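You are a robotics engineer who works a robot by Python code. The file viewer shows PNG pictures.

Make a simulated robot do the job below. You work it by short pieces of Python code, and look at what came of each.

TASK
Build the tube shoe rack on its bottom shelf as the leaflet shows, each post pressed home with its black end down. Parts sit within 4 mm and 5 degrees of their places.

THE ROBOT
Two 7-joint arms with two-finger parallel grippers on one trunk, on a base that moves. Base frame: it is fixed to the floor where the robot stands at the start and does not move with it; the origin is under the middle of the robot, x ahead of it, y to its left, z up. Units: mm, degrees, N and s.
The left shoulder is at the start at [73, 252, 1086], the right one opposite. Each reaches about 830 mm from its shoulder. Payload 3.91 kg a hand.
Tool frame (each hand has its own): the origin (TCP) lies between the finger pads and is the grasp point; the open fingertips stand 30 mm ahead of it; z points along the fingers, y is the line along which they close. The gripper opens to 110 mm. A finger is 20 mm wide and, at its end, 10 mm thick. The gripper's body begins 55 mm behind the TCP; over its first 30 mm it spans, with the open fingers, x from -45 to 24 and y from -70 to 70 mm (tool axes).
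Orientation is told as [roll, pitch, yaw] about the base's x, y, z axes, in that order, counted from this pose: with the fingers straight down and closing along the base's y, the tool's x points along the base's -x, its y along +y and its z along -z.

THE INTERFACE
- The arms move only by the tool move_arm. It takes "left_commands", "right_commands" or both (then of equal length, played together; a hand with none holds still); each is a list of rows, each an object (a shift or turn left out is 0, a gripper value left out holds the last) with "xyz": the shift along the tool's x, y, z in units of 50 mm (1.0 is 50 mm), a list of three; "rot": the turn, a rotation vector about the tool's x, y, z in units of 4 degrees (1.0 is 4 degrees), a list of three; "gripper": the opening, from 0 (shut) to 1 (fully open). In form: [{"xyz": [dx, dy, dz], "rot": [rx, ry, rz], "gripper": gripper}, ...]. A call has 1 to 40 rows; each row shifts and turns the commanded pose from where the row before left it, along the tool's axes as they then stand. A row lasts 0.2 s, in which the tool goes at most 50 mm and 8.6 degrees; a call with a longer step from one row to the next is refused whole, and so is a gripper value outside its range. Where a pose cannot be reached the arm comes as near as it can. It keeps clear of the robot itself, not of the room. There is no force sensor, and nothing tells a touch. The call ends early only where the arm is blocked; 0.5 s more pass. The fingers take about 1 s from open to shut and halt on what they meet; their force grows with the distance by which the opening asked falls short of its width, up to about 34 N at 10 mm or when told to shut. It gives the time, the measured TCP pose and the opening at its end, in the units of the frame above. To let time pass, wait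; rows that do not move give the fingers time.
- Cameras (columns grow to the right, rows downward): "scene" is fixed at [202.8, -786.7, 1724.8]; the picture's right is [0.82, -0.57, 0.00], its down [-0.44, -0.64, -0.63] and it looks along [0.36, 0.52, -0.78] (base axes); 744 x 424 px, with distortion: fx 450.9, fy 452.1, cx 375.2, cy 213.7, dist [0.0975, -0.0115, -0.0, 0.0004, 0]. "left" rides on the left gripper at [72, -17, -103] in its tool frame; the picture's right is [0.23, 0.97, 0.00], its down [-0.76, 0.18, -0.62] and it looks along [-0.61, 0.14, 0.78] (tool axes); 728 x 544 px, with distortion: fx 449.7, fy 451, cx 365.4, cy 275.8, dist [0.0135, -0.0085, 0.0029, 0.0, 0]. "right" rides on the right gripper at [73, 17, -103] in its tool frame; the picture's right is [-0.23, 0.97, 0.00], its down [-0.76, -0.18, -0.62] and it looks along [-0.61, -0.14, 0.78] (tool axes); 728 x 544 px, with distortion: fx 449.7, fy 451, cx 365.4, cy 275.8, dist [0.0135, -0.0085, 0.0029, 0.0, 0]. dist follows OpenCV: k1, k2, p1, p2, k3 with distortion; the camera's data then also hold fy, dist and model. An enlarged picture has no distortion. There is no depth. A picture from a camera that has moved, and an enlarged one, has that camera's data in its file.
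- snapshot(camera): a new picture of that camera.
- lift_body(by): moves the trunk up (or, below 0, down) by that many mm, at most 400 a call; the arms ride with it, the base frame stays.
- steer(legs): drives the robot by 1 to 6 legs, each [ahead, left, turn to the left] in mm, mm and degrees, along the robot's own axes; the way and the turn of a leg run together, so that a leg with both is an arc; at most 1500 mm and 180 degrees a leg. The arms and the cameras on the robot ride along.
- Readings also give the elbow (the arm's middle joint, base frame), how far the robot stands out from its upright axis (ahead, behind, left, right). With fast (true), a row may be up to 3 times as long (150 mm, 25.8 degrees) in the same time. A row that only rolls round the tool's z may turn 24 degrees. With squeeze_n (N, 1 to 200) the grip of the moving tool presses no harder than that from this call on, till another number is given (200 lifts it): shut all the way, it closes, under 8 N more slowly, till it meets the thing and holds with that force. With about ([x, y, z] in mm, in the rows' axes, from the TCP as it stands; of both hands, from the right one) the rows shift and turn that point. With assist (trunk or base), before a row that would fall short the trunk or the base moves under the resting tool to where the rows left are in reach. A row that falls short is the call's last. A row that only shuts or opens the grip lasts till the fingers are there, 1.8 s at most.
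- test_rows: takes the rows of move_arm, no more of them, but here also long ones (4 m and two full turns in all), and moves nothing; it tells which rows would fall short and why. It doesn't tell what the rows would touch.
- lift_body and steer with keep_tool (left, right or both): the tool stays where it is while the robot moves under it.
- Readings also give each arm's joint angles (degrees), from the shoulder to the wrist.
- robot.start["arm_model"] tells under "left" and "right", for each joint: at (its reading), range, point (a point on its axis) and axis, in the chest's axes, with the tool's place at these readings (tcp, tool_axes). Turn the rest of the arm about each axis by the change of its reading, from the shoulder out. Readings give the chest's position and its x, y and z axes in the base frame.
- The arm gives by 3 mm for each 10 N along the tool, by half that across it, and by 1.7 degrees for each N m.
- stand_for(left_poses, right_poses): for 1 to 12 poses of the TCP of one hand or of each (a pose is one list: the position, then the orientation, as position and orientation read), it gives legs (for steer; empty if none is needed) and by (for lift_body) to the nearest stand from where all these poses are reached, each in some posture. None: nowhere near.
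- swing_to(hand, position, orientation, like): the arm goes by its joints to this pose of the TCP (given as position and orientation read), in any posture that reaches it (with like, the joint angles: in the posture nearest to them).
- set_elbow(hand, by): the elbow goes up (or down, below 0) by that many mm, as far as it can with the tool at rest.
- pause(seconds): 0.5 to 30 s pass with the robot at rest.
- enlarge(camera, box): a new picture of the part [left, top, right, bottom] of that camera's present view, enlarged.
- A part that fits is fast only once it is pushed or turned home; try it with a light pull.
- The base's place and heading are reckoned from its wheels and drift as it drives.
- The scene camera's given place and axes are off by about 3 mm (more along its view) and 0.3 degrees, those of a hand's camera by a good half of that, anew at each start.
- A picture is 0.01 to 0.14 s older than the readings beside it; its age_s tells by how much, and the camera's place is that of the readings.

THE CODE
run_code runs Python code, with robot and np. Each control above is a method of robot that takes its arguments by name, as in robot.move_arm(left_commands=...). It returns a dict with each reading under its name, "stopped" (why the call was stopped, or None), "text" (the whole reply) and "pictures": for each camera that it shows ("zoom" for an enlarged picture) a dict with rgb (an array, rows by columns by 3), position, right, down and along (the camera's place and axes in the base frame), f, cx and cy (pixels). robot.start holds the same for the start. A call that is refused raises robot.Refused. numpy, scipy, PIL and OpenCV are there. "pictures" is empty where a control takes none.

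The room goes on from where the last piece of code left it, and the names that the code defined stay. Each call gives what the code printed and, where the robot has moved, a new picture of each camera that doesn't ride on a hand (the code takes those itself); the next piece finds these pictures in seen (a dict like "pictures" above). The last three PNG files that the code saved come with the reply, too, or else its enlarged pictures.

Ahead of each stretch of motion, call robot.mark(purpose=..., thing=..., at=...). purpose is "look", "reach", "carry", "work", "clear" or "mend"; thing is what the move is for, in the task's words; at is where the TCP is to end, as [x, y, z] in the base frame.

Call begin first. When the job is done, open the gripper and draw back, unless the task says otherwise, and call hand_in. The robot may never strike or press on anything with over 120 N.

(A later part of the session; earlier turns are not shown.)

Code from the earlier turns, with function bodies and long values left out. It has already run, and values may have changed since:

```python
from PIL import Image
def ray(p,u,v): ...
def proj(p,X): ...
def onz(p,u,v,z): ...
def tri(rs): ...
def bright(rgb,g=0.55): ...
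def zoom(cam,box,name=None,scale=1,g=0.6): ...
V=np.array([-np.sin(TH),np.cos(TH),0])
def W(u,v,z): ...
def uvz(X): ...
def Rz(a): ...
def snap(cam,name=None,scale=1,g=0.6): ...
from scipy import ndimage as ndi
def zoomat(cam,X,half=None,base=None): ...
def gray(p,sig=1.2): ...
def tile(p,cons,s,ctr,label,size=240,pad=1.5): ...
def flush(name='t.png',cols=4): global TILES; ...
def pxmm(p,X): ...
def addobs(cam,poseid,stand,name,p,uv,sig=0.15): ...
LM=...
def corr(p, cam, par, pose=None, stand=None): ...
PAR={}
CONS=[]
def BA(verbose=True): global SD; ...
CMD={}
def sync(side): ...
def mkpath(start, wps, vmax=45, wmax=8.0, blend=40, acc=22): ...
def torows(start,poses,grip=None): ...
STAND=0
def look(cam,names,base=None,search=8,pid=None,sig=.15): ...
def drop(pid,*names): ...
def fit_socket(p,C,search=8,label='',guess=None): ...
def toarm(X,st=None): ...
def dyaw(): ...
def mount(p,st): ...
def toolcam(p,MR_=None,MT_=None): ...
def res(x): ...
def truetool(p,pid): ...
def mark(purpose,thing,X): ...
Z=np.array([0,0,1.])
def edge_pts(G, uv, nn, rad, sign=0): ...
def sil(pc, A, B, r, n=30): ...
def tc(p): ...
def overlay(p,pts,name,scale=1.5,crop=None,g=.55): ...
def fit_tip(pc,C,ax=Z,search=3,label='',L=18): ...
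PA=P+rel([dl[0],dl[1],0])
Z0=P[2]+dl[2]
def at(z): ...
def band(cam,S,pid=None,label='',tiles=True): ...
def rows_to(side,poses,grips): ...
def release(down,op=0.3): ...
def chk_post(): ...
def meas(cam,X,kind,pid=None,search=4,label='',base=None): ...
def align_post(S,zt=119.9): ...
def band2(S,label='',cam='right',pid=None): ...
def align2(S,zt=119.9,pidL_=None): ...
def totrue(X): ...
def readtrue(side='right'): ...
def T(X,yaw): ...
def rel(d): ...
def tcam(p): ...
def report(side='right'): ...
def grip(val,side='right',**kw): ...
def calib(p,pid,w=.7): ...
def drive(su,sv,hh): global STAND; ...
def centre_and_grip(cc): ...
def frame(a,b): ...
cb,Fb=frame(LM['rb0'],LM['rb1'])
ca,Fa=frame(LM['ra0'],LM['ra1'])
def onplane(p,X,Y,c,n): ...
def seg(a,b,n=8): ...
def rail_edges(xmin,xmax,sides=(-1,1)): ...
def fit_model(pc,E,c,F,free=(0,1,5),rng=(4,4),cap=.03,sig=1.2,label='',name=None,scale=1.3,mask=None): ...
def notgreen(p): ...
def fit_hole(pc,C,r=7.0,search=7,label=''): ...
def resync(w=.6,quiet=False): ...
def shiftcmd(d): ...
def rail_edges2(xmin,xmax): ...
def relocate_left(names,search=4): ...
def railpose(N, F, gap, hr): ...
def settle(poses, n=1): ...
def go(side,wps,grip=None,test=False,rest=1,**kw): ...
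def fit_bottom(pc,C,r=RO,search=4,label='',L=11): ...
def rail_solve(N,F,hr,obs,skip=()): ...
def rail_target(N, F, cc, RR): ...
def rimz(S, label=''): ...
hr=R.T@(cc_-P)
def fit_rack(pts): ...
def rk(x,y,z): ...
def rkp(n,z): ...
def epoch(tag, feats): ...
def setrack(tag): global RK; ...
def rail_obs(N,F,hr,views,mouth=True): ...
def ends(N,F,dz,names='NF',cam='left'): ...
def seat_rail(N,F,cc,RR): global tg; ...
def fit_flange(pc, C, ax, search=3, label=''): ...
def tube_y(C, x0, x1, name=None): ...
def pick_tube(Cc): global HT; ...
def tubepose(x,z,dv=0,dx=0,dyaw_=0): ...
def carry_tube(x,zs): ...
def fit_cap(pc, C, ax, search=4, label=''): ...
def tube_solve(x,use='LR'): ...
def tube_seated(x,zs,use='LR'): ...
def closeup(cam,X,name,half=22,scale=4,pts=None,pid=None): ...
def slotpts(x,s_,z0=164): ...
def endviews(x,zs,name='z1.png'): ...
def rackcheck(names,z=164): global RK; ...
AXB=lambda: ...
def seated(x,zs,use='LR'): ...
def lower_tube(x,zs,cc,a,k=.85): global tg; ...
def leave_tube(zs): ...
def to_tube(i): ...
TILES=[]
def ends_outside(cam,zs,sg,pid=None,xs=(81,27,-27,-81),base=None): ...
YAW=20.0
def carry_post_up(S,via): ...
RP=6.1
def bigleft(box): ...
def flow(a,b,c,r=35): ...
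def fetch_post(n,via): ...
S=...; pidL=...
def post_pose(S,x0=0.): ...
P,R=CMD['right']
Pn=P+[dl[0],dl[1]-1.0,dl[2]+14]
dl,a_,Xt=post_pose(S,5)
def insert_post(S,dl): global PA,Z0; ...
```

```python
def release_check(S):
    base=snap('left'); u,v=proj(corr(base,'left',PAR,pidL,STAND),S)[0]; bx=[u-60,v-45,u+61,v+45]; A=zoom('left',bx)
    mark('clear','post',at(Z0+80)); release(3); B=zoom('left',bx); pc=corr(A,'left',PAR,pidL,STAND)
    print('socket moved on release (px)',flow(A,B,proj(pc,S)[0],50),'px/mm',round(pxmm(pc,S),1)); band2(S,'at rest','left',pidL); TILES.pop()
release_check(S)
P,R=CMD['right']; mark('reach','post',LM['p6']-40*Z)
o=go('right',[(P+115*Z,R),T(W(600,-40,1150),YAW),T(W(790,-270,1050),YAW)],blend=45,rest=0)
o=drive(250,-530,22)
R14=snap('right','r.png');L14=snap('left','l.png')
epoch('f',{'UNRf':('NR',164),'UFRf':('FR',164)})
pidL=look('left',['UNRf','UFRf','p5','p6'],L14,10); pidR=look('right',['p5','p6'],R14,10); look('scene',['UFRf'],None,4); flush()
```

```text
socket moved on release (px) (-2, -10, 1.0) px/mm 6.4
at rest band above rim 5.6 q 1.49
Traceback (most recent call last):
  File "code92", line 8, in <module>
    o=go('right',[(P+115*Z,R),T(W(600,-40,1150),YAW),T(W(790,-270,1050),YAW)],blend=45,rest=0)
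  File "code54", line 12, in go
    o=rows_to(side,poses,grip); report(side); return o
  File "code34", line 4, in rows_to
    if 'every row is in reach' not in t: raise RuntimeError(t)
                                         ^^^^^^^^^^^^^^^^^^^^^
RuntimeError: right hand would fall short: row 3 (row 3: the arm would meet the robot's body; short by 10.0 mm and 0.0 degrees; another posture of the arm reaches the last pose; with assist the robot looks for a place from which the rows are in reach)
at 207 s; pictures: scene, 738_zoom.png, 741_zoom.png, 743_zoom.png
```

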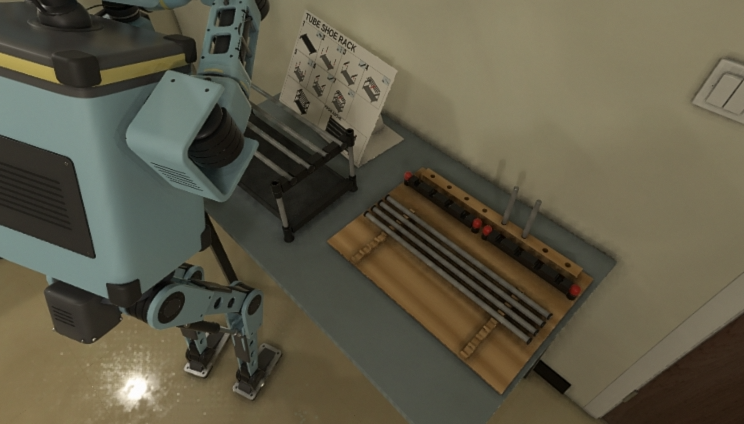

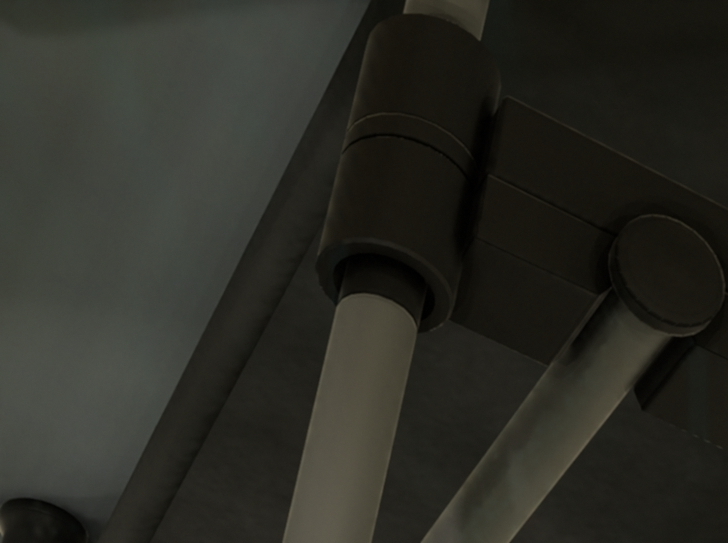

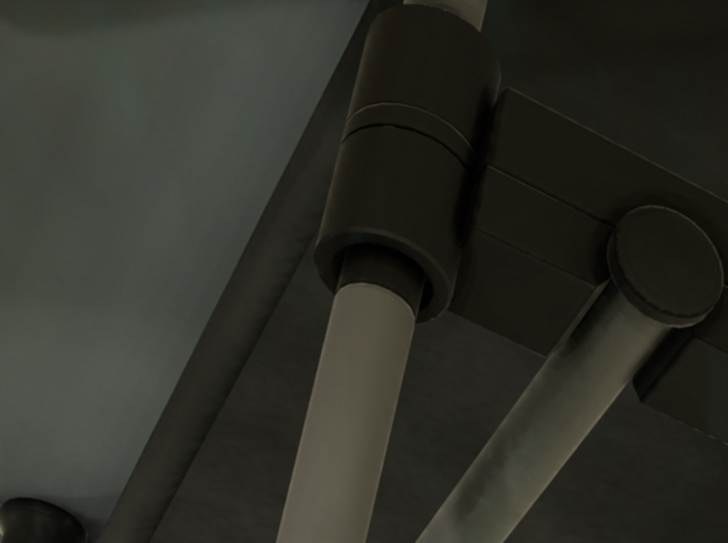

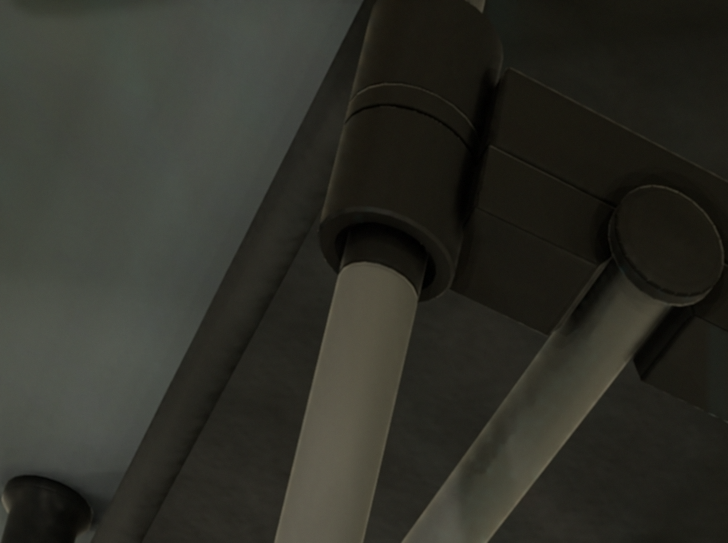

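```python
P,R=CMD['right']; fw=-R[:,0]; mark('reach','post',LM['p6']-40*Z)
o=go('right',[(P+30*Z+25*fw,R),(P+60*Z+85*fw,R),T(W(620,-40,1140),YAW),T(W(790,-270,1050),YAW)],blend=30,rest=0,acc=14)
o=drive(250,-530,22)
R14=snap('right','r.png');L14=snap('left','l.png')
epoch('f',{'UNRf':('NR',164),'UFRf':('FR',164)})
pidL=look('left',['UNRf','UFRf','p5','p6'],L14,10); pidR=look('right',['p5','p6'],R14,10); look('scene',['UFRf'],None,4); flush()
```

```text
t 211.3 uvz [ 790. -270. 1050.] grip 33.3 read-cmd [ 4.    1.85 -1.1 ] [-0.13  0.06  0.24] q [115.  74. -89.  85.  91. -96.  23.] elbow [ 526. -409. 1204.] chest z 1202.7
want [ 165.81 -288.79] 32.55947090796082 got [ 165.8 -286.5   33. ] stopped None
t 215.0 uvz [ 745.88 -627.05 1050.  ] grip 33.3 read-cmd [ 3.49 -3.96 -1.8 ] [-0.13  0.06 -0.06] q [115.  74. -89.  85.  91. -96.  23.] elbow [ 479. -770. 1206.] chest z 1201.8
at 215 s; pictures: scene, r.png, l.png, t.png
```

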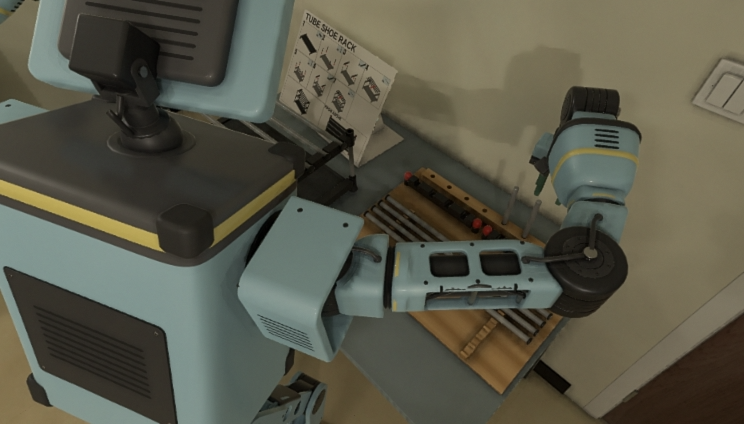

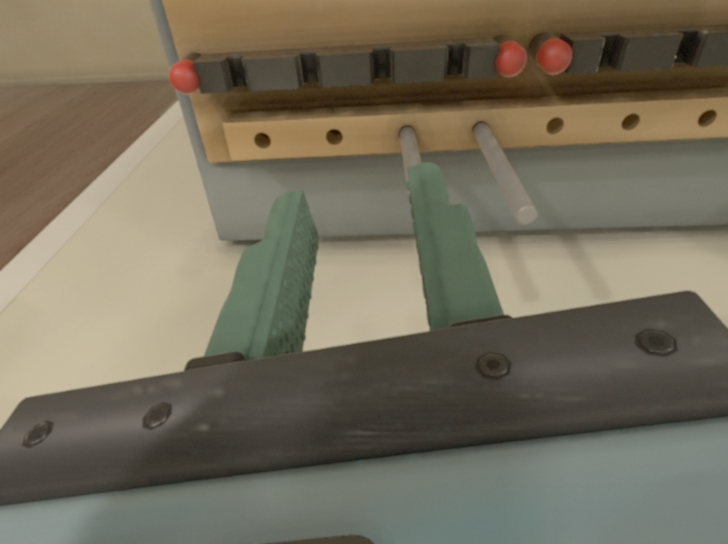

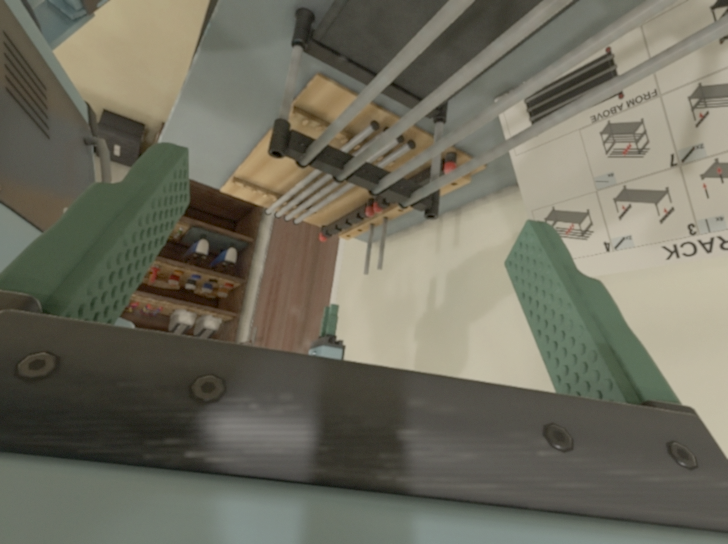

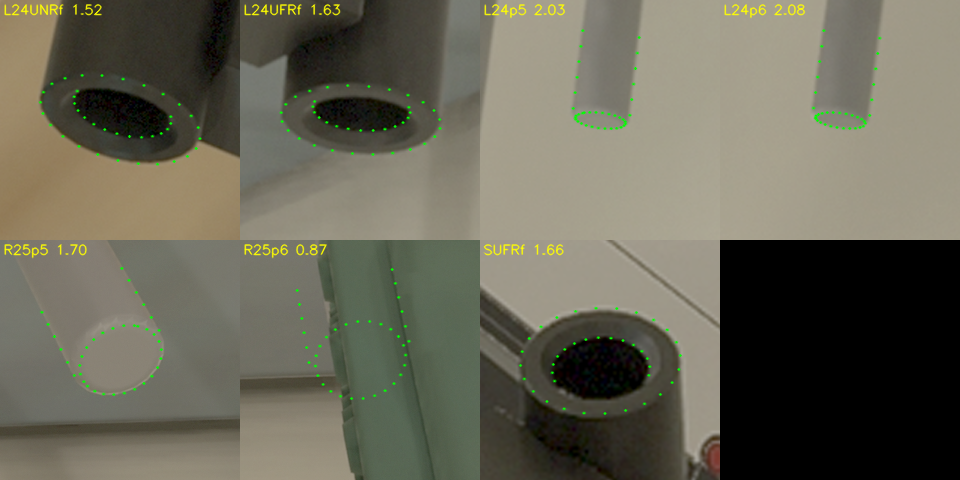

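```python
drop(pidR,'p6'); BA(False)
for i in(3,4,7,8):
    n=f'h{i}'; LM[n]=np.r_[LM[f'p{i}'][:2],LM['h1'][2]]
    p=zoomat('right',LM[n],base=corr(R14,'right',PAR,pidR,STAND)); pc=corr(p,'right',PAR,pidR,STAND); addobs('right',pidR,STAND,n,p,fit_hole(pc,LM[n],label=n),.2)
CONS.append(lambda lm:np.concatenate([np.r_[(lm[f'h{i}']-lm[f'p{i}'])[:2]/.4,(lm[f'h{i}'][2]-lm['h1'][2])/.1] for i in(3,4,7,8)]))
BA(False); calib(R14,pidR); print(PAR[('stand',STAND)],LM['h1'][2],LM['UNRf']-rkp('NR',164),LM['UFRf']-rkp('FR',164))
RK=fit_rack([('NR',LM['UNRf']),('FR',LM['UFRf']),('NL',rkp('NL',0)),('FL',rkp('FL',0))])
# red rails: fit their edges in the right camera
RED={}
for n,c0,box in(('b',cb+W(41.8,-1.3,0),[170,10,530,200]),('a',ca+W(43,0,0),[520,10,728,140])):
    pc=corr(zoom('right',box),'right',PAR,pidR,STAND); E=rail_edges(-110,110 if n=='b' else 0)
    cc_,FF,x_=fit_model(pc,E,c0,Fb,rng=(5,5),name=f'z{n}.png',scale=1.2,label=n); RED[n]=(cc_,FF); print(uvz(cc_))
TILES=[]
g=T(LM['p6']-40*Z,YAW)
o=go('right',[(g[0]+110*Z,g[1]),(g[0]+45*Z,g[1]),g],blend=30,vmax=32,acc=10); resync()
cc=chk_post()
```

```text
calib shift [ 1.51 -3.13  2.06] [-0.16  0.07  0.09]
[-2.04 -0.85 -0.31] 792.2719610824655 [0.36 1.59 0.05] [ 0.51 -0.21  0.06]
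b fit [-0.37  0.24  0.02] score 0.8
[ 757.69 -645.17  812.48]
a fit [-0.29 -1.26 -0.1 ] score 0.79
[ 758.45 -373.73  812.49]
t 217.3 uvz [ 812.16 -599.1   888.47] grip 33.3 read-cmd [-0.03  0.5  -3.87] [-0.13  0.06 -0.01] q [ 98.  58. -92.  61.  90. -76.  16.] elbow [ 537. -698. 1151.] chest z 1202.0
resync [-0.25  0.39 -0.5 ] [-0.14  0.13 -0.02]
post edges mm [ 0.88 -0.64] centre 0.7574323193316597
at 217 s; pictures: scene, zb.png, za.png
```

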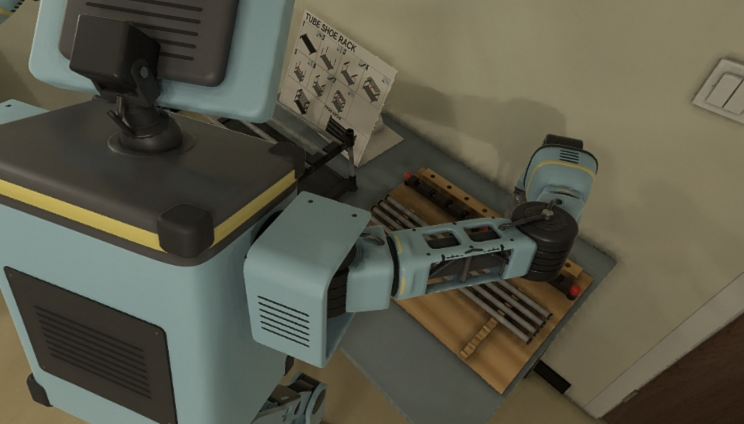

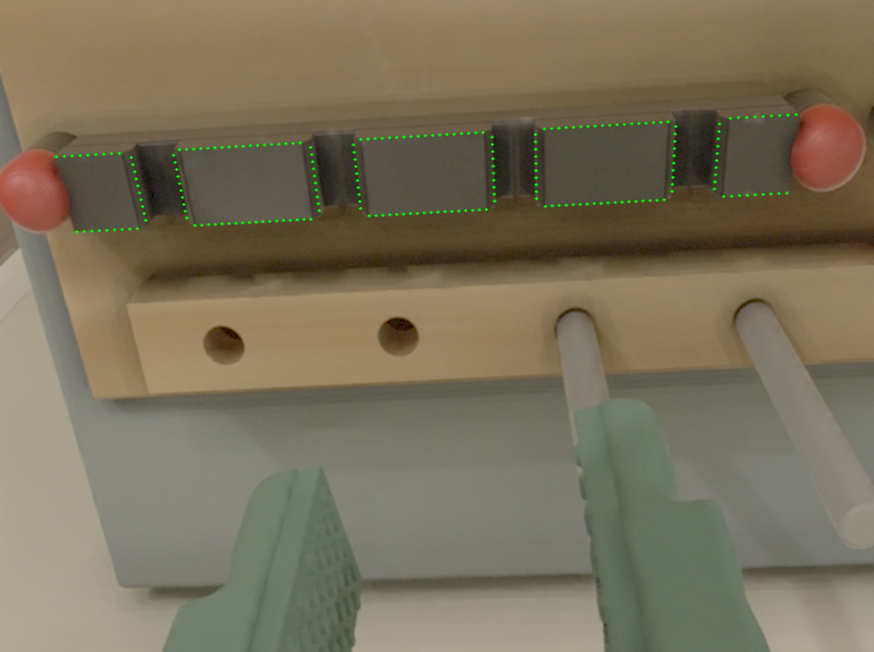

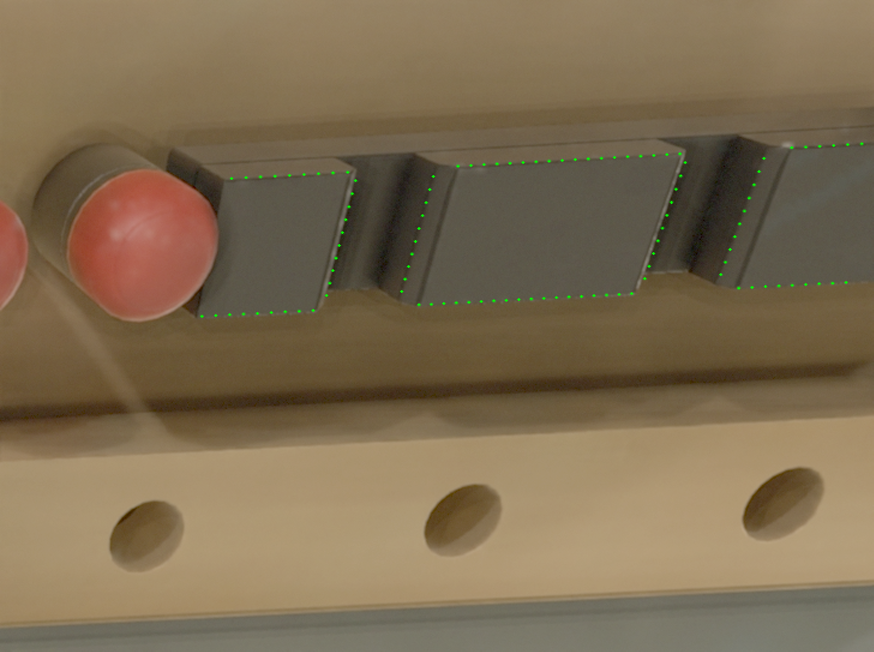

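```python
grip(0); S=LM['UFRf'].copy(); P,R=CMD['right']; x0=(R.T@(LM['p6']-P))[0]
carry_post_up(S,[T(W(730,-560,1110),YAW),T(W(650,-210,1160),YAW)])
dl,a_,Xt=post_pose(S,x0); flush(cols=5)
```

```text
t 218.1 uvz [ 811.91 -598.71  887.97] grip 11.2 read-cmd [ 0.38  0.15 -3.27] [-0.05 -0.02  0.  ] q [ 98.  58. -92.  61.  90. -76.  16.] elbow [ 537. -698. 1151.] chest z 1202.0
t 222.5 uvz [ 640.51 -149.73 1126.27] grip 11.2 read-cmd [-0.42  0.23 -1.57] [ 0.13 -0.06  0.09] q [122.  12. -86.  70.  98. -99.  71.] elbow [ 564. -442. 1262.] chest z 1200.2
resync [-0.21 -0.63  1.94] [ 0.05 -0.1  -0.05]
one cam [  0.91   1.67 -34.04] two cams [  1.02   1.7  -34.3 ] err [0.03 0.03] tilt [ 3.43 -0.4   0.  ] tip in tool [  0.2   -0.18 119.64]
at 222 s; pictures: scene, t.png
```

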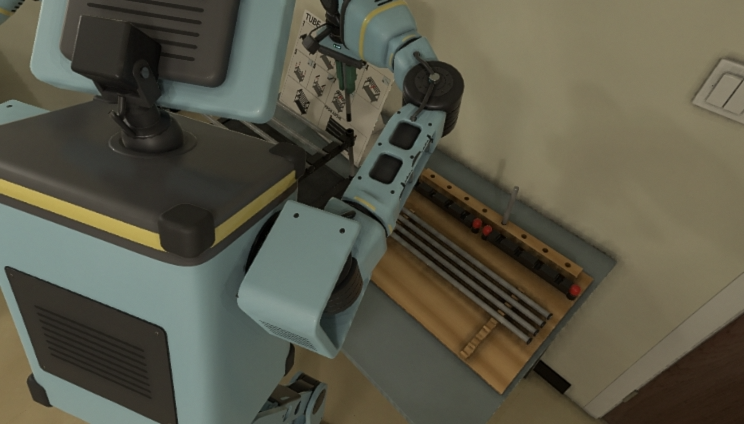

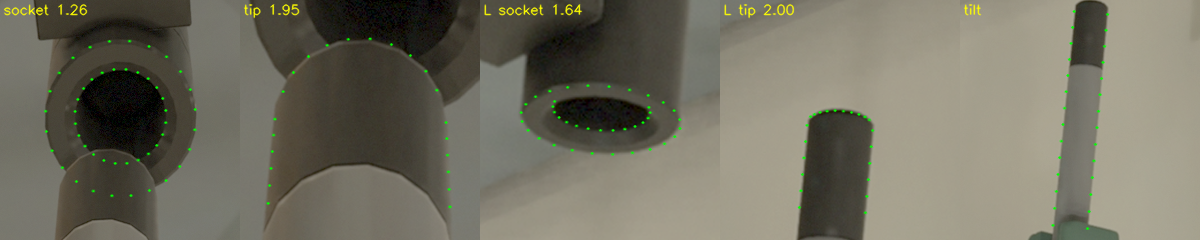

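```python
ok=insert_post(S,dl); print(ok); band2(S,'left','left',pidL); flush()
```

```text
t 223.9 uvz [ 641.6  -148.86 1085.91] grip 11.2 read-cmd [-0.13  0.98 -4.11] [0.07 0.09 0.12] q [118.  13. -88.  72.  96. -96.  72.] elbow [ 573. -446. 1237.] chest z 1200.2
entered band above rim 17.4 q 1.29
t 225.0 uvz [ 641.6  -148.86 1063.41] grip 11.2 read-cmd [-1.84 -0.21  7.69] [0.03 0.19 0.12] q [116.  13. -89.  72.  95. -94.  71.] elbow [ 571. -445. 1235.] chest z 1204.0
pressed band above rim 5.1 q 1.22
t 225.8 uvz [ 641.6  -148.86 1076.91] grip 11.2 read-cmd [-0.64 -0.62 -4.61] [-0.06  0.15  0.12] q [116.  13. -89.  72.  95. -95.  72.] elbow [ 571. -444. 1234.] chest z 1202.2
pulled band above rim 5.5 q 1.27
True
left band above rim 6.0 q 1.51
at 226 s; pictures: scene, t.png
```

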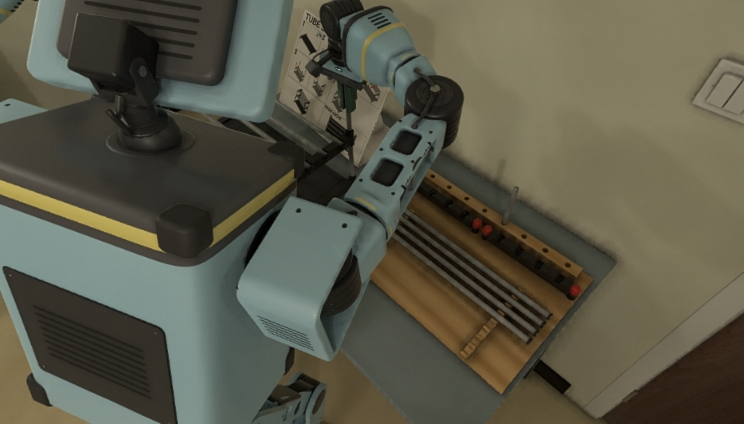

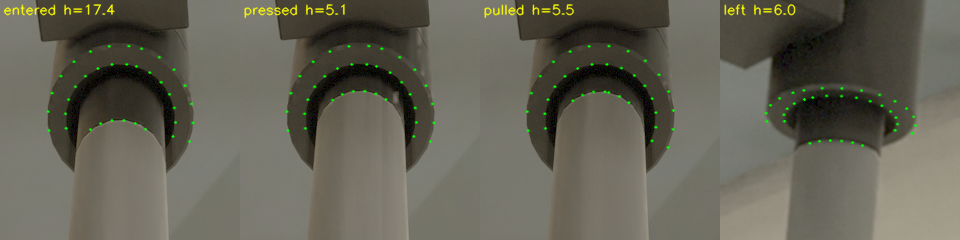

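```python
release_check(S)
P,R=CMD['right']; g=T(LM['p5']-40*Z,YAW); mark('reach','post',g[0])
go('right',[(P+112*Z,R),T(W(730,-350,1150),YAW),(g[0]+135*Z,g[1]),(g[0]+45*Z,g[1]),g],blend=30,acc=10); resync()
cc=chk_post(); P,R=CMD['right']; d_=R.T@(LM['p5']-P); print('post top in tool',d_)
pc,uv,_=meas('left',LM['UNRf'],'s',pidL,label='NR'); print('NR',onz(pc,*uv,LM['UNRf'][2])-LM['UNRf']); TILES=[]
```

```text
socket moved on release (px) (0, -1, 1.0) px/mm 4.1
at rest band above rim 6.0 q 1.5
t 231.0 uvz [ 812.31 -539.    888.43] grip 33.3 read-cmd [ 0.88 -0.15 -5.33] [-0.03  0.09  0.09] q [ 98.  53. -92.  62.  89. -76.  22.] elbow [ 551. -668. 1148.] chest z 1203.0
resync [ 0.77 -1.07 -2.81] [-0.04  0.04 -0.  ]
post edges mm [-0.45  0.69] centre -0.5704119935707561
post top in tool [  0.6    1.17 -42.81]
NR [ 0.12 -0.    0.  ]
at 231 s; pictures: scene, 804_zoom.png, 808_zoom.png, 810_zoom.png
```

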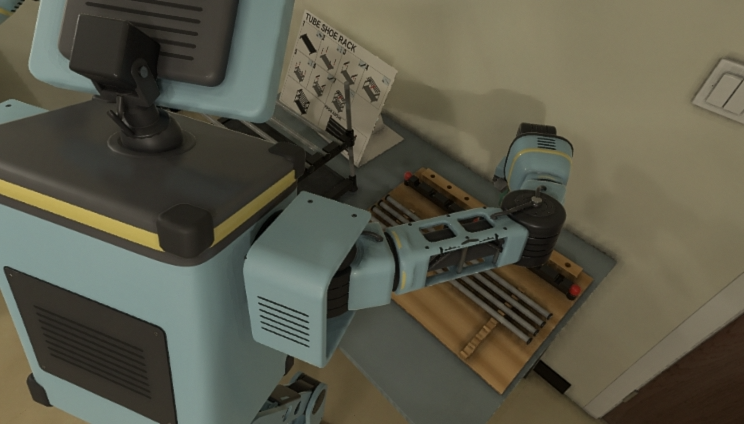

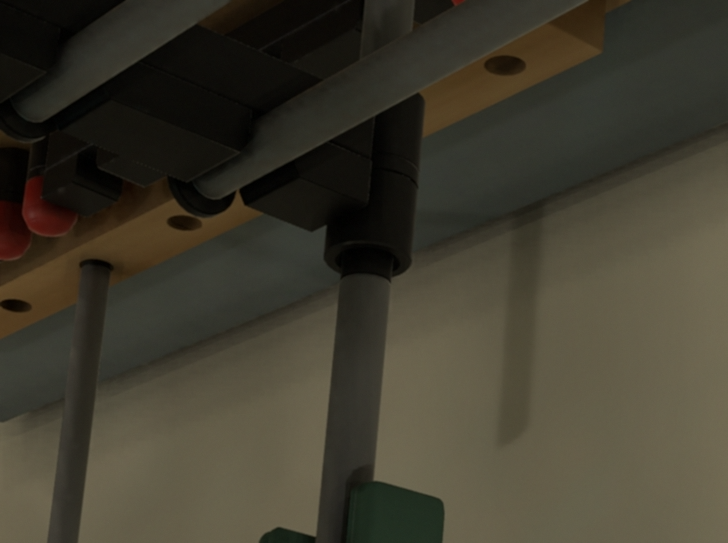

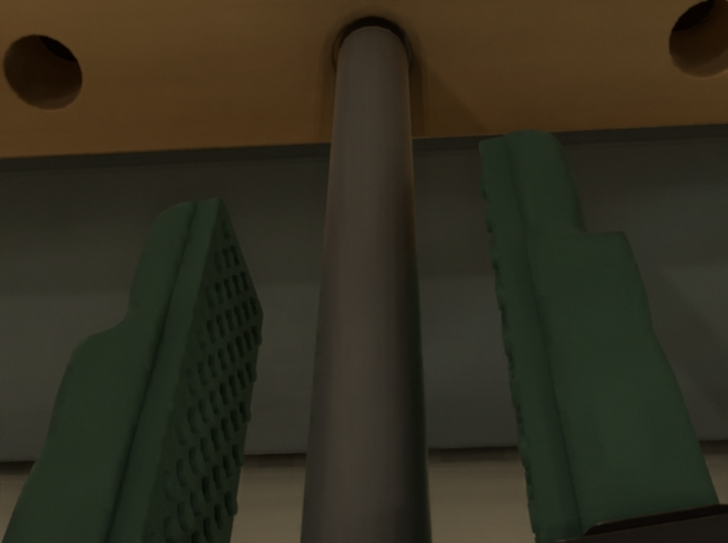

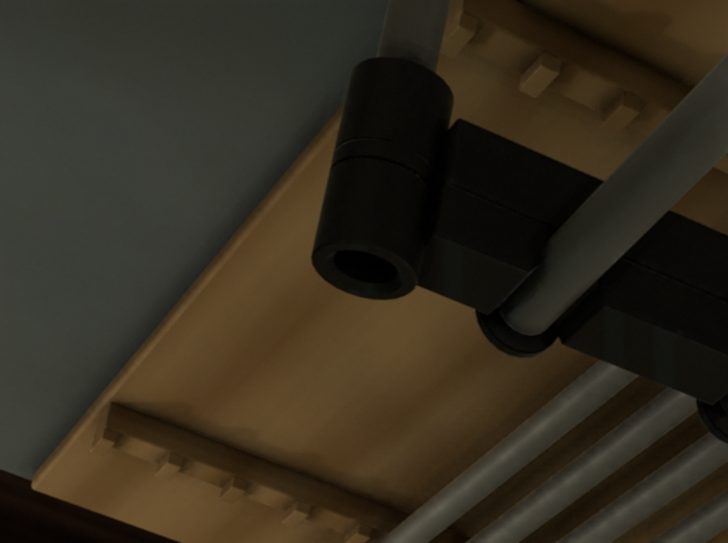

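```python
import glob,os
fs=sorted(glob.glob('*_zoom.png'),key=lambda f:int(f.split('_')[0])); print(fs[-8:])
ld=lambda f:{'rgb':np.array(Image.open(f).convert('RGB'))}
i=fs.index('804_zoom.png'); A,B=ld(fs[i-2]),ld(fs[i-1]); print(fs[i-2],fs[i-1])
for n,c,r in(('socket rim',(367,265),35),('rail tooth',(315,215),30),('hole',(505,65),35),('hole2',(185,222),25),('post base',(95,265),25),('finger',(400,500),35)): print(n,flow(A,B,c,r))
Image.fromarray(np.hstack([bright(A['rgb'],.5),bright(B['rgb'],.5)])).save('z1.png')
```

```text
[]
Traceback (most recent call last):
  File "code98", line 5, in <module>
    i=fs.index('804_zoom.png'); A,B=ld(fs[i-2]),ld(fs[i-1]); print(fs[i-2],fs[i-1])
ValueError: '804_zoom.png' is not in list
at 231 s; pictures: none, as the robot has not moved
```

```python
grip(0); S=LM['UNRf'].copy(); P,R=CMD['right']; mark('carry','post',S+100*Z); Y2=45
wp=[(P+110*Z,R),T(W(700,-470,1110),YAW),T(W(440,-215,1150),Y2),T(S+170*Z,Y2),T(S+149*Z,Y2)]
go('right',wp,blend=40,acc=12); resync()
def post_pose2(S,x0,zt):
    global _zt
    return post_pose(S,x0)
dl,a_,Xt=post_pose(S,1.2); flush(cols=5)
```

```text
t 231.8 uvz [ 813.08 -540.07  885.62] grip 11.2 read-cmd [-0.07  0.97 -2.32] [ 0.02 -0.02  0.09] q [ 98.  53. -92.  62.  89. -76.  22.] elbow [ 551. -668. 1148.] chest z 1203.0
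t 236.4 uvz [ 400.84 -156.74 1123.26] grip 11.2 read-cmd [-3.16 -0.37 -0.06] [ 0.07 -0.07 -0.01] q [126.   8. -84. 110. 108. -93.  90.] elbow [ 553. -423. 1290.] chest z 1200.8
resync [-3.58 -0.69  0.64] [ 0.02 -0.11 -0.07]
one cam [  1.89   0.12 -29.74] two cams [  2.92   0.76 -33.72] err [0.15 0.15] tilt [ 3.4 -0.4 -0.2] tip in tool [  0.91  -0.01 115.92]
at 236 s; pictures: scene, t.png
```

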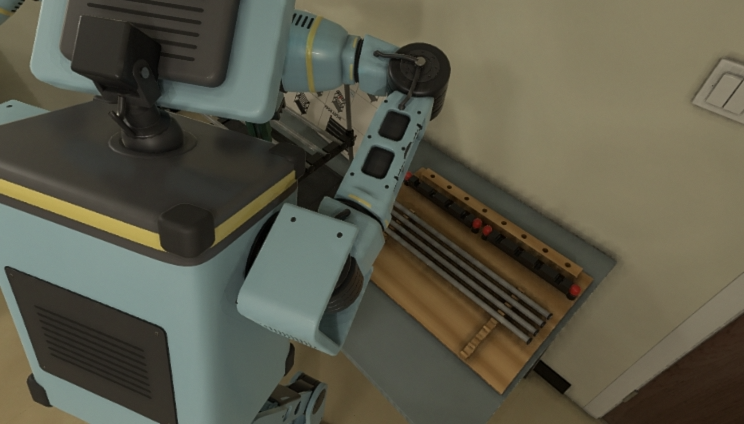

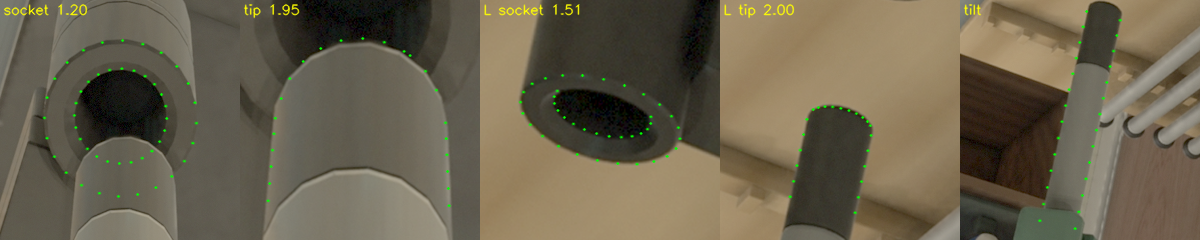

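```python
def insert_post(S,dl):
    global PA,Z0
    P,R=CMD['right']; PA=P+rel([dl[0],dl[1],0]); Z0=P[2]+dl[2]
    mark('work','post',at(Z0-20))
    rows_to('right',[(at(Z0+z),R) for z in(21,11,4,-2,-8) if z<-dl[2]-4],None); report(); hb=band2(S,'entered')
    if hb>21: print('NOT ENTERED'); return False
    rows_to('right',[(at(Z0+z),R) for z in(-16,-22,-27,-30.5)],None); report(); hb=band2(S,'pressed')
    if hb>7: print('NOT HOME'); return False
    rows_to('right',[(at(Z0+z),R) for z in(-22,-15.5)],None); report(); h2=band2(S,'pulled')
    return abs(h2-hb)<1.2
def leftzoom(S):
    base=snap('left'); u,v=proj(corr(base,'left',PAR,pidL,STAND),S)[0]; bx=[u-60,v-45,u+61,v+45]; return bx,zoom('left',bx)
bx,A0=leftzoom(S)
ok=insert_post(S,dl); print(ok); band2(S,'left','left',pidL); A1=zoom('left',bx)
pc=corr(A0,'left',PAR,pidL,STAND)
print('rail tooth',flow(A0,A1,proj(pc,S+W(22,8,-12))[0],28),'background',flow(A0,A1,(545,85),50),flow(A0,A1,(200,470),50))
Image.fromarray(np.hstack([bright(A0['rgb'],.5),bright(A1['rgb'],.5)])).save('z1.png'); flush()
```

```text
t 237.8 uvz [ 400.26 -157.19 1082.18] grip 11.2 read-cmd [-0.27  1.77 -1.58] [-0.08 -0.   -0.07] q [122.   8. -87. 111. 103. -90.  91.] elbow [ 556. -420. 1265.] chest z 1200.8
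entered band above rim 17.0 q 1.31
t 239.0 uvz [ 400.26 -157.19 1059.68] grip 11.3 read-cmd [0.94 2.86 8.22] [-0.08 -0.14  0.23] q [122.   8. -89. 112. 101. -88.  91.] elbow [ 558. -420. 1260.] chest z 1203.1
pressed band above rim 5.6 q 1.27
t 239.7 uvz [ 400.26 -157.19 1074.68] grip 11.2 read-cmd [ 1.93  1.46 -3.68] [-0.08  0.28  0.03] q [122.   8. -88. 112. 102. -89.  90.] elbow [ 559. -420. 1262.] chest z 1200.2
pulled band above rim 5.0 q 1.21
True
left band above rim 5.7 q 1.43
rail tooth (203, 93, 0.97) background (-1, -1, 1.0) (-1, -1, 1.0)
at 240 s; pictures: scene, z1.png, t.png
```

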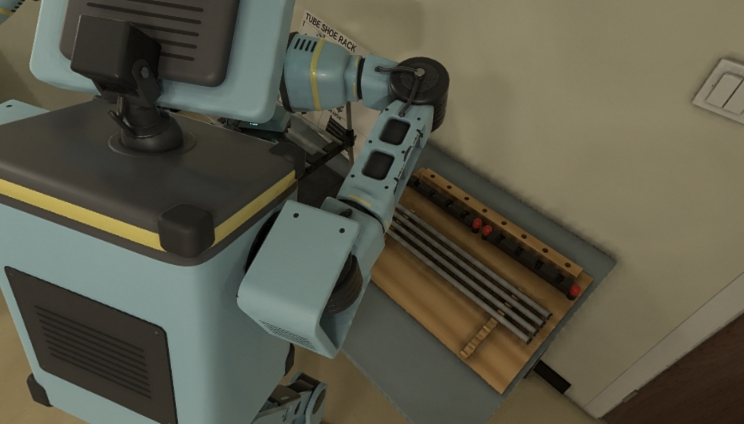

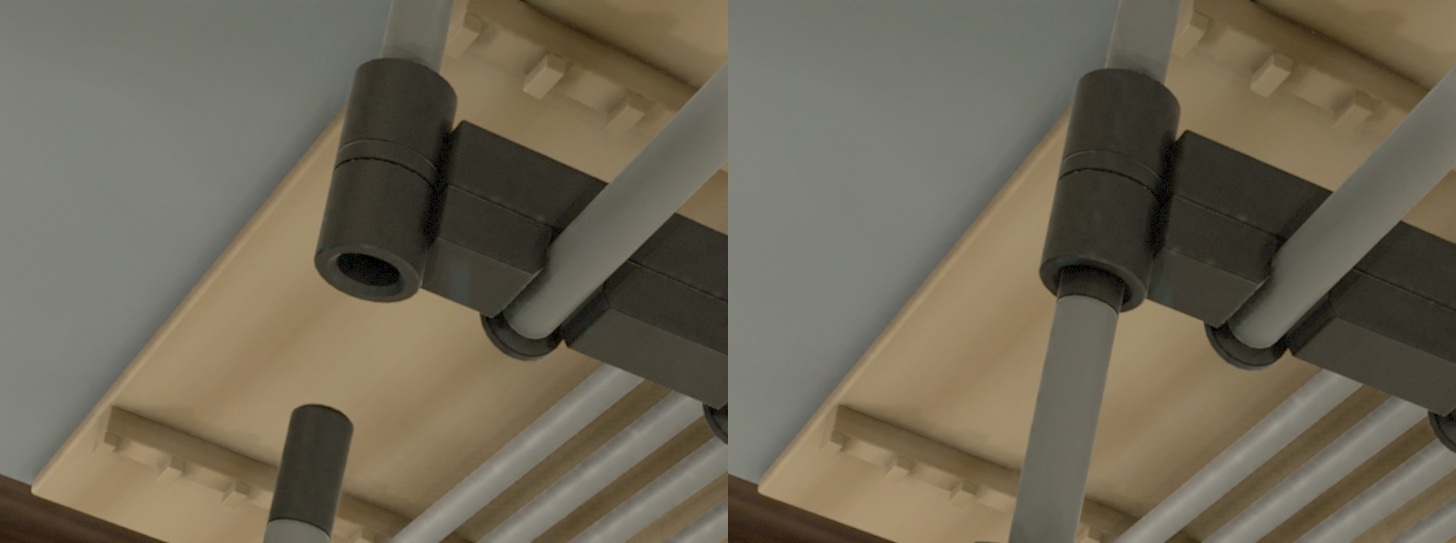

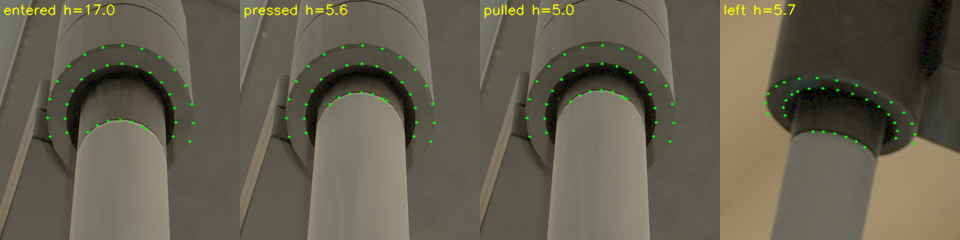

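```python
mark('clear','post',at(Z0+20)); release(4.5); resync()
P,R=CMD['right']; fw=-R[:,0]; SF=LM['UFRf'].copy(); ux=Rz(12)@[1,0,0]; g=SF+120*Z
mark('reach','post',g)
go('right',[(P+25*Z+40*fw,R),T(g-90*ux,12),T(g,12)],blend=25,acc=10); resync(); cc=chk_post(); P,R=CMD['right']; print('post in tool',R.T@(g-P))
bx,A0=leftzoom(SF)
```

```text
resync [1.4  2.66 0.91] [-0.09  0.35  0.09]
t 243.3 uvz [ 640.51 -149.73 1094.27] grip 33.2 read-cmd [ 0.78  1.12 -3.77] [0.   0.   0.19] q [121.  13. -92.  72. 100. -94.  79.] elbow [ 573. -447. 1257.] chest z 1200.0
resync [ 0.64  0.66 -1.36] [ 0.11 -0.03  0.11]
post edges mm [-0.11  0.28] centre -0.19637134204894882
post in tool [ 0.66 -0.63 -1.36]
at 243 s; pictures: scene, 848_zoom.png, 850_zoom.png
```

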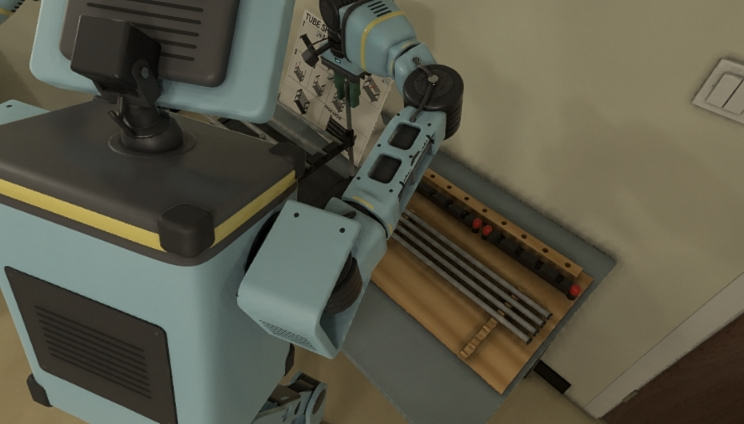

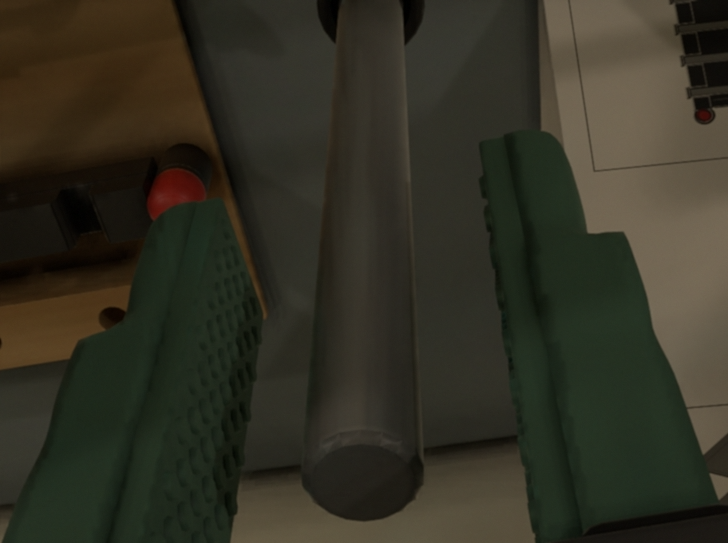

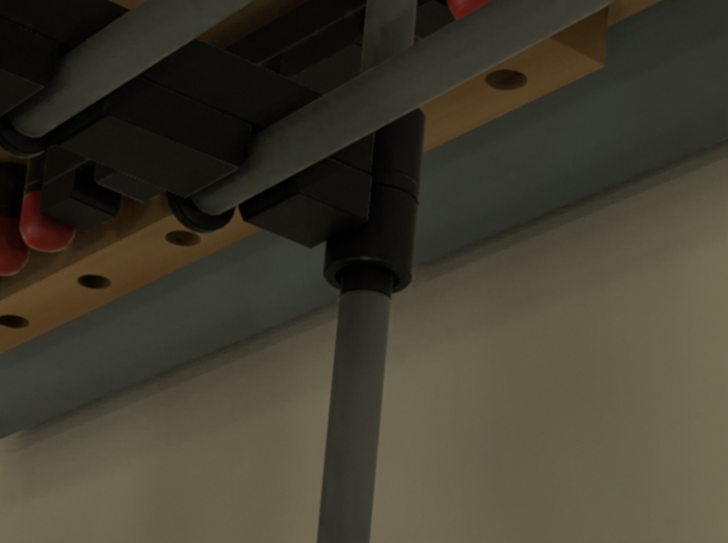

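```python
P,R=CMD['right']; mark('work','post',P+4*Z)
rows_to('right',[(P,R),(P+4*Z,R),(P+4*Z,R)],[0,0,0]); report()
A1=zoom('left',bx); print('socket',flow(A0,A1,(367,275),40),'background',flow(A0,A1,(505,80),35),flow(A0,A1,(94,282),25)); band2(SF,'left','left',pidL); band2(SF,'right'); flush()
```

```text
t 244.5 uvz [ 641.15 -149.07 1096.91] grip 11.5 read-cmd [-0.53 -0.93 -2.31] [ 0.02 -0.37  0.23] q [122.  13. -92.  72. 100. -94.  79.] elbow [ 569. -444. 1255.] chest z 1200.0
socket (0, 13, 0.99) background (2, 1, 0.87) (0, 0, 1.0)
left band above rim 6.5 q 1.5
right band above rim 5.8 q 1.32
at 245 s; pictures: scene, t.png
```

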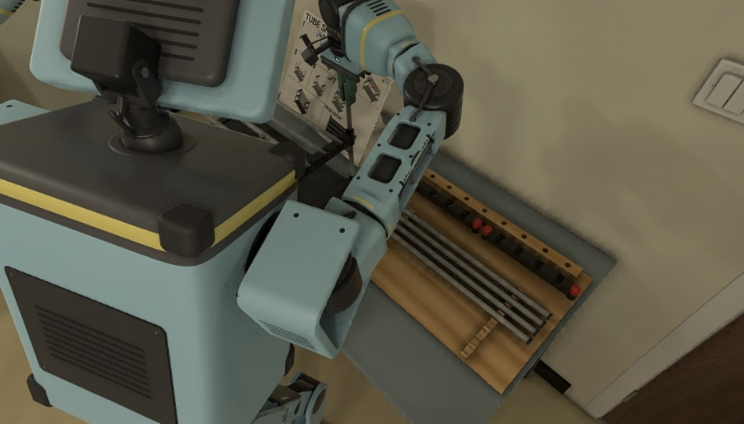

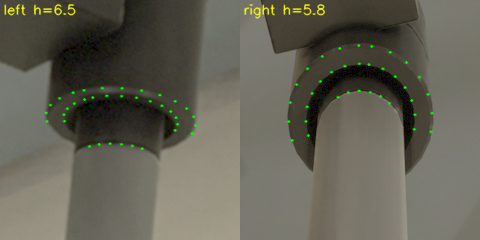

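```python
mark('clear','post',P+70*Z)
rows_to('right',[(P-3*Z,R),(P-1*Z,R),(P-1*Z,R)],[0,0,.3])
def to_rail(c,F,via):
    yw=np.degrees(np.arctan2(F[0,1],F[0,0]))-180; g=np.array([c[0],c[1],807.5]); mark('reach','red-capped side rail',g)
    go('right',via+[T(g+130*Z+W(-8,0,0),yw),T(g+55*Z,yw)],blend=30,vmax=42,wmax=7.5,acc=9,rest=2); resync()
    p=zoom('right',[200,0,560,270]); pc=tcam(p)[0]; cc_,FF,x_=fit_model(pc,rail_edges2(-40,60),c,F,name='z1.png',scale=1.,mask=notgreen(p)); return g,yw,cc_
def grasp_rail(c,F,g,yw,cc_):
    global hr
    shiftcmd((c-cc_)*.8); go('right',[T(g+30*Z,yw),T(g,yw)],vmax=18,acc=10,blend=15,rest=0)
    resync(); p=zoom('right',[200,0,560,340]); pc=tcam(p)[0]
    cc_,FF,x_=fit_model(pc,rail_edges2(-30,75),c,F,mask=notgreen(p)); P,R=CMD['right']; d_=R.T@(cc_-P); print('rail centre in tool',d_)
    if abs(d_[1])>1.3: Pn=P+d_[1]*R[:,1]; rows_to('right',[(Pn,R),(Pn,R)],[.3,0]); report()
    else: grip(0)
    resync(); p=zoom('right',[200,0,560,340]); pc=tcam(p)[0]
    cc_,FF,x_=fit_model(pc,rail_edges2(-30,75),c,F,name='z2.png',scale=1.,mask=notgreen(p)); P,R=CMD['right']; hr=R.T@(cc_-P); print('rail centre in tool',hr,R.T@FF[0])
P,R=CMD['right']; c_,F2=RED['b']
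g,yw,cc_=to_rail(c_,F2,[(P+85*Z,R),T(W(700,-400,1110),-25)])
grasp_rail(c_,F2,g,yw,cc_)
RP=6.25
epoch('g',{'TNRg':('NR',304.3),'TFRg':('FR',304.3),'TFLg':('FL',304.3)})
pidL=look('left',['TNRg','TFRg'],None,5); look('scene',['TFRg','TFLg'],None,5)
for n in('h1','h3'):
    p=zoomat('left',LM[n],base=corr(snap('left'),'left',PAR,pidL,STAND)); pc=corr(p,'left',PAR,pidL,STAND); addobs('left',pidL,STAND,n,p,fit_hole(pc,LM[n],label=n,search=4),.3)
flush(cols=6)
```

```text
t 250.3 uvz [ 757.69 -645.17  862.5 ] grip 33.3 read-cmd [ 2.12 -0.47  0.2 ] [ 0.02 -0.1   0.14] q [ 102.   69. -105.   75.   93.  -68.  118.] elbow [ 498. -752. 1169.] chest z 1201.8
resync [ 3.16 -0.8   3.97] [ 0.07 -0.17 -0.1 ]
 fit [ 0.42 -0.67 -0.02] score 0.88
t 251.8 uvz [ 757.69 -645.17  807.5 ] grip 33.3 read-cmd [-1.47  0.65 -4.1 ] [ 0.02 -0.1   0.14] q [  96.   65. -108.   70.   95.  -60.  116.] elbow [ 510. -732. 1144.] chest z 1201.6
resync [ 0.78 -0.08 -1.76] [ 0.01 -0.12 -0.01]
 fit [-0.26 -1.11  0.04] score 0.75
rail centre in tool [-0.19  0.34 -6.74]
t 252.3 uvz [ 758.47 -645.24  805.74] grip 21.7 read-cmd [-2.26  0.49 -2.34] [ 0.01 -0.03  0.14] q [  96.   65. -108.   70.   95.  -60.  116.] elbow [ 510. -732. 1144.] chest z 1201.6
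resync [-0.04 -0.09  0.01] [ 0.   -0.04 -0.01]
 fit [-0.15 -0.64  0.09] score 0.6
rail centre in tool [ 0.01 -0.09 -6.73] [ 1. -0. -0.]
at 252 s; pictures: scene, z1.png, z2.png, t.png
```

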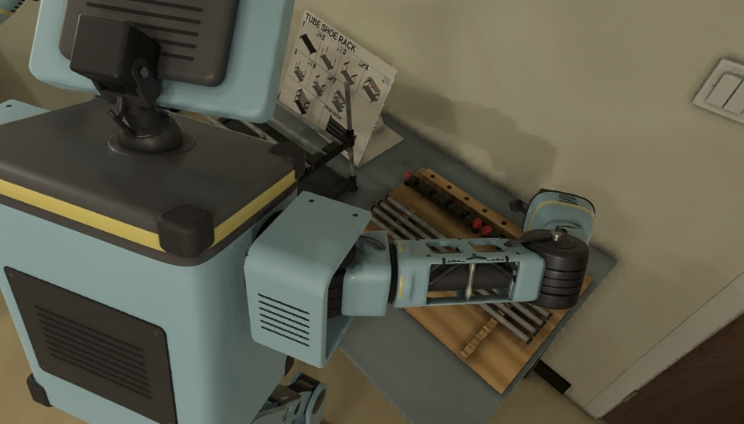

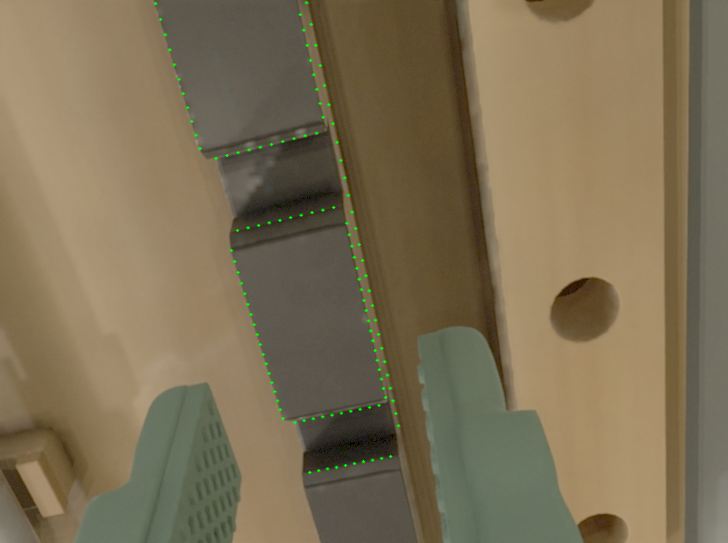

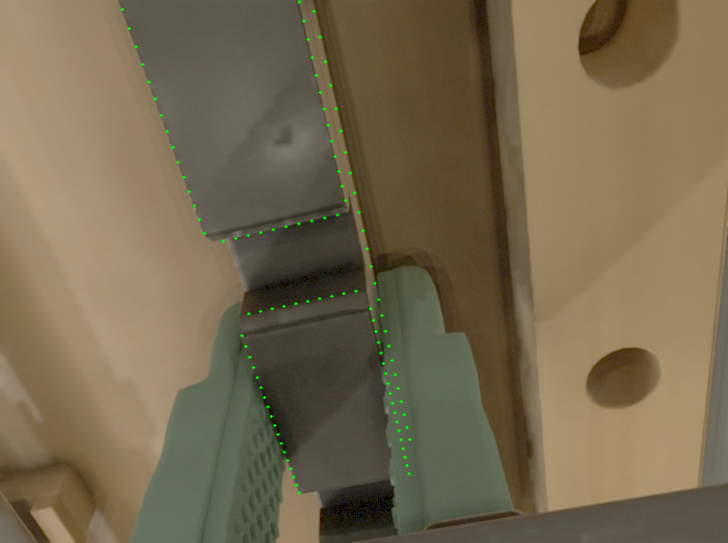

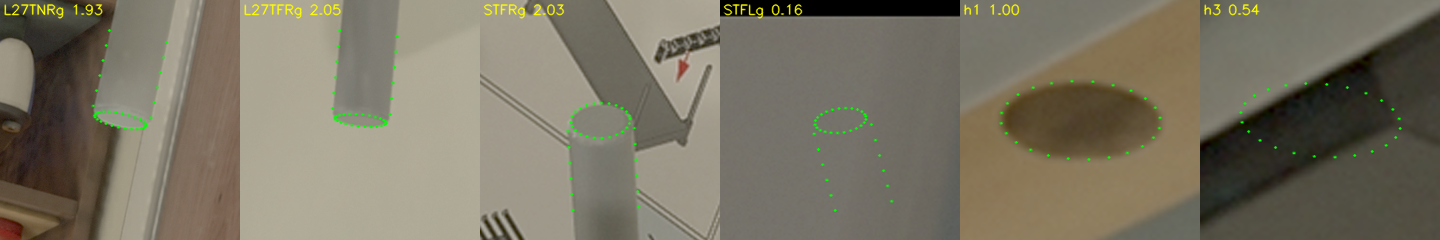

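```python
drop('S','TFLg'); drop(pidL,'h3')
CONS.append(lambda lm:[((lm['TNRg']-lm['UNRf'])-(lm['TFRg']-lm['UFRf']))@V/.7])
BA(False); N_,F_=LM['TNRg'].copy(),LM['TFRg'].copy(); print(uvz(N_-LM['UNRf']),uvz(F_-LM['UFRf']),np.linalg.norm(N_-F_),PAR[('pose',pidL)])
P,R=CMD['right']; hv=railpose(N_,F_,16,hr); mark('carry','red-capped side rail',hv[0]-36*Z)
o=go('right',[(P+70*Z,R),T(W(680,-590,1000),yw+15),T(W(560,-360,1195),-14),(hv[0]+32*Z,hv[1]),hv],blend=30,vmax=42,wmax=7.5,acc=9,rest=2)
resync(); snap('left','l.png',1.3)
ob=rail_obs(N_,F_,hr,[('left','N'),('left','F'),('scene','F')],mouth=False); flush(cols=6)
```

```text
[ -0.76  -0.72 140.46] [  0.15  -0.43 140.27] 240.56488758976298 [ 0.04  0.08  0.01  0.43 -0.11  0.05]
t 257.8 uvz [ 520.48 -153.78 1167.8 ] grip 21.5 read-cmd [-3.79  0.19 -2.6 ] [-0.08 -0.12  0.26] q [129.  14. -86.  92. 108. -98. 100.] elbow [ 557. -454. 1305.] chest z 1202.5
resync [-2.72  0.82  0.86] [-0.01 -0.09  0.06]
left N post off [ 0.  -0.   0.1]
left F post off [-0.1  0.  -0.2]
scene F post off [ 0.1 -0.   0.1]
at 258 s; pictures: scene, l.png, t.png
```

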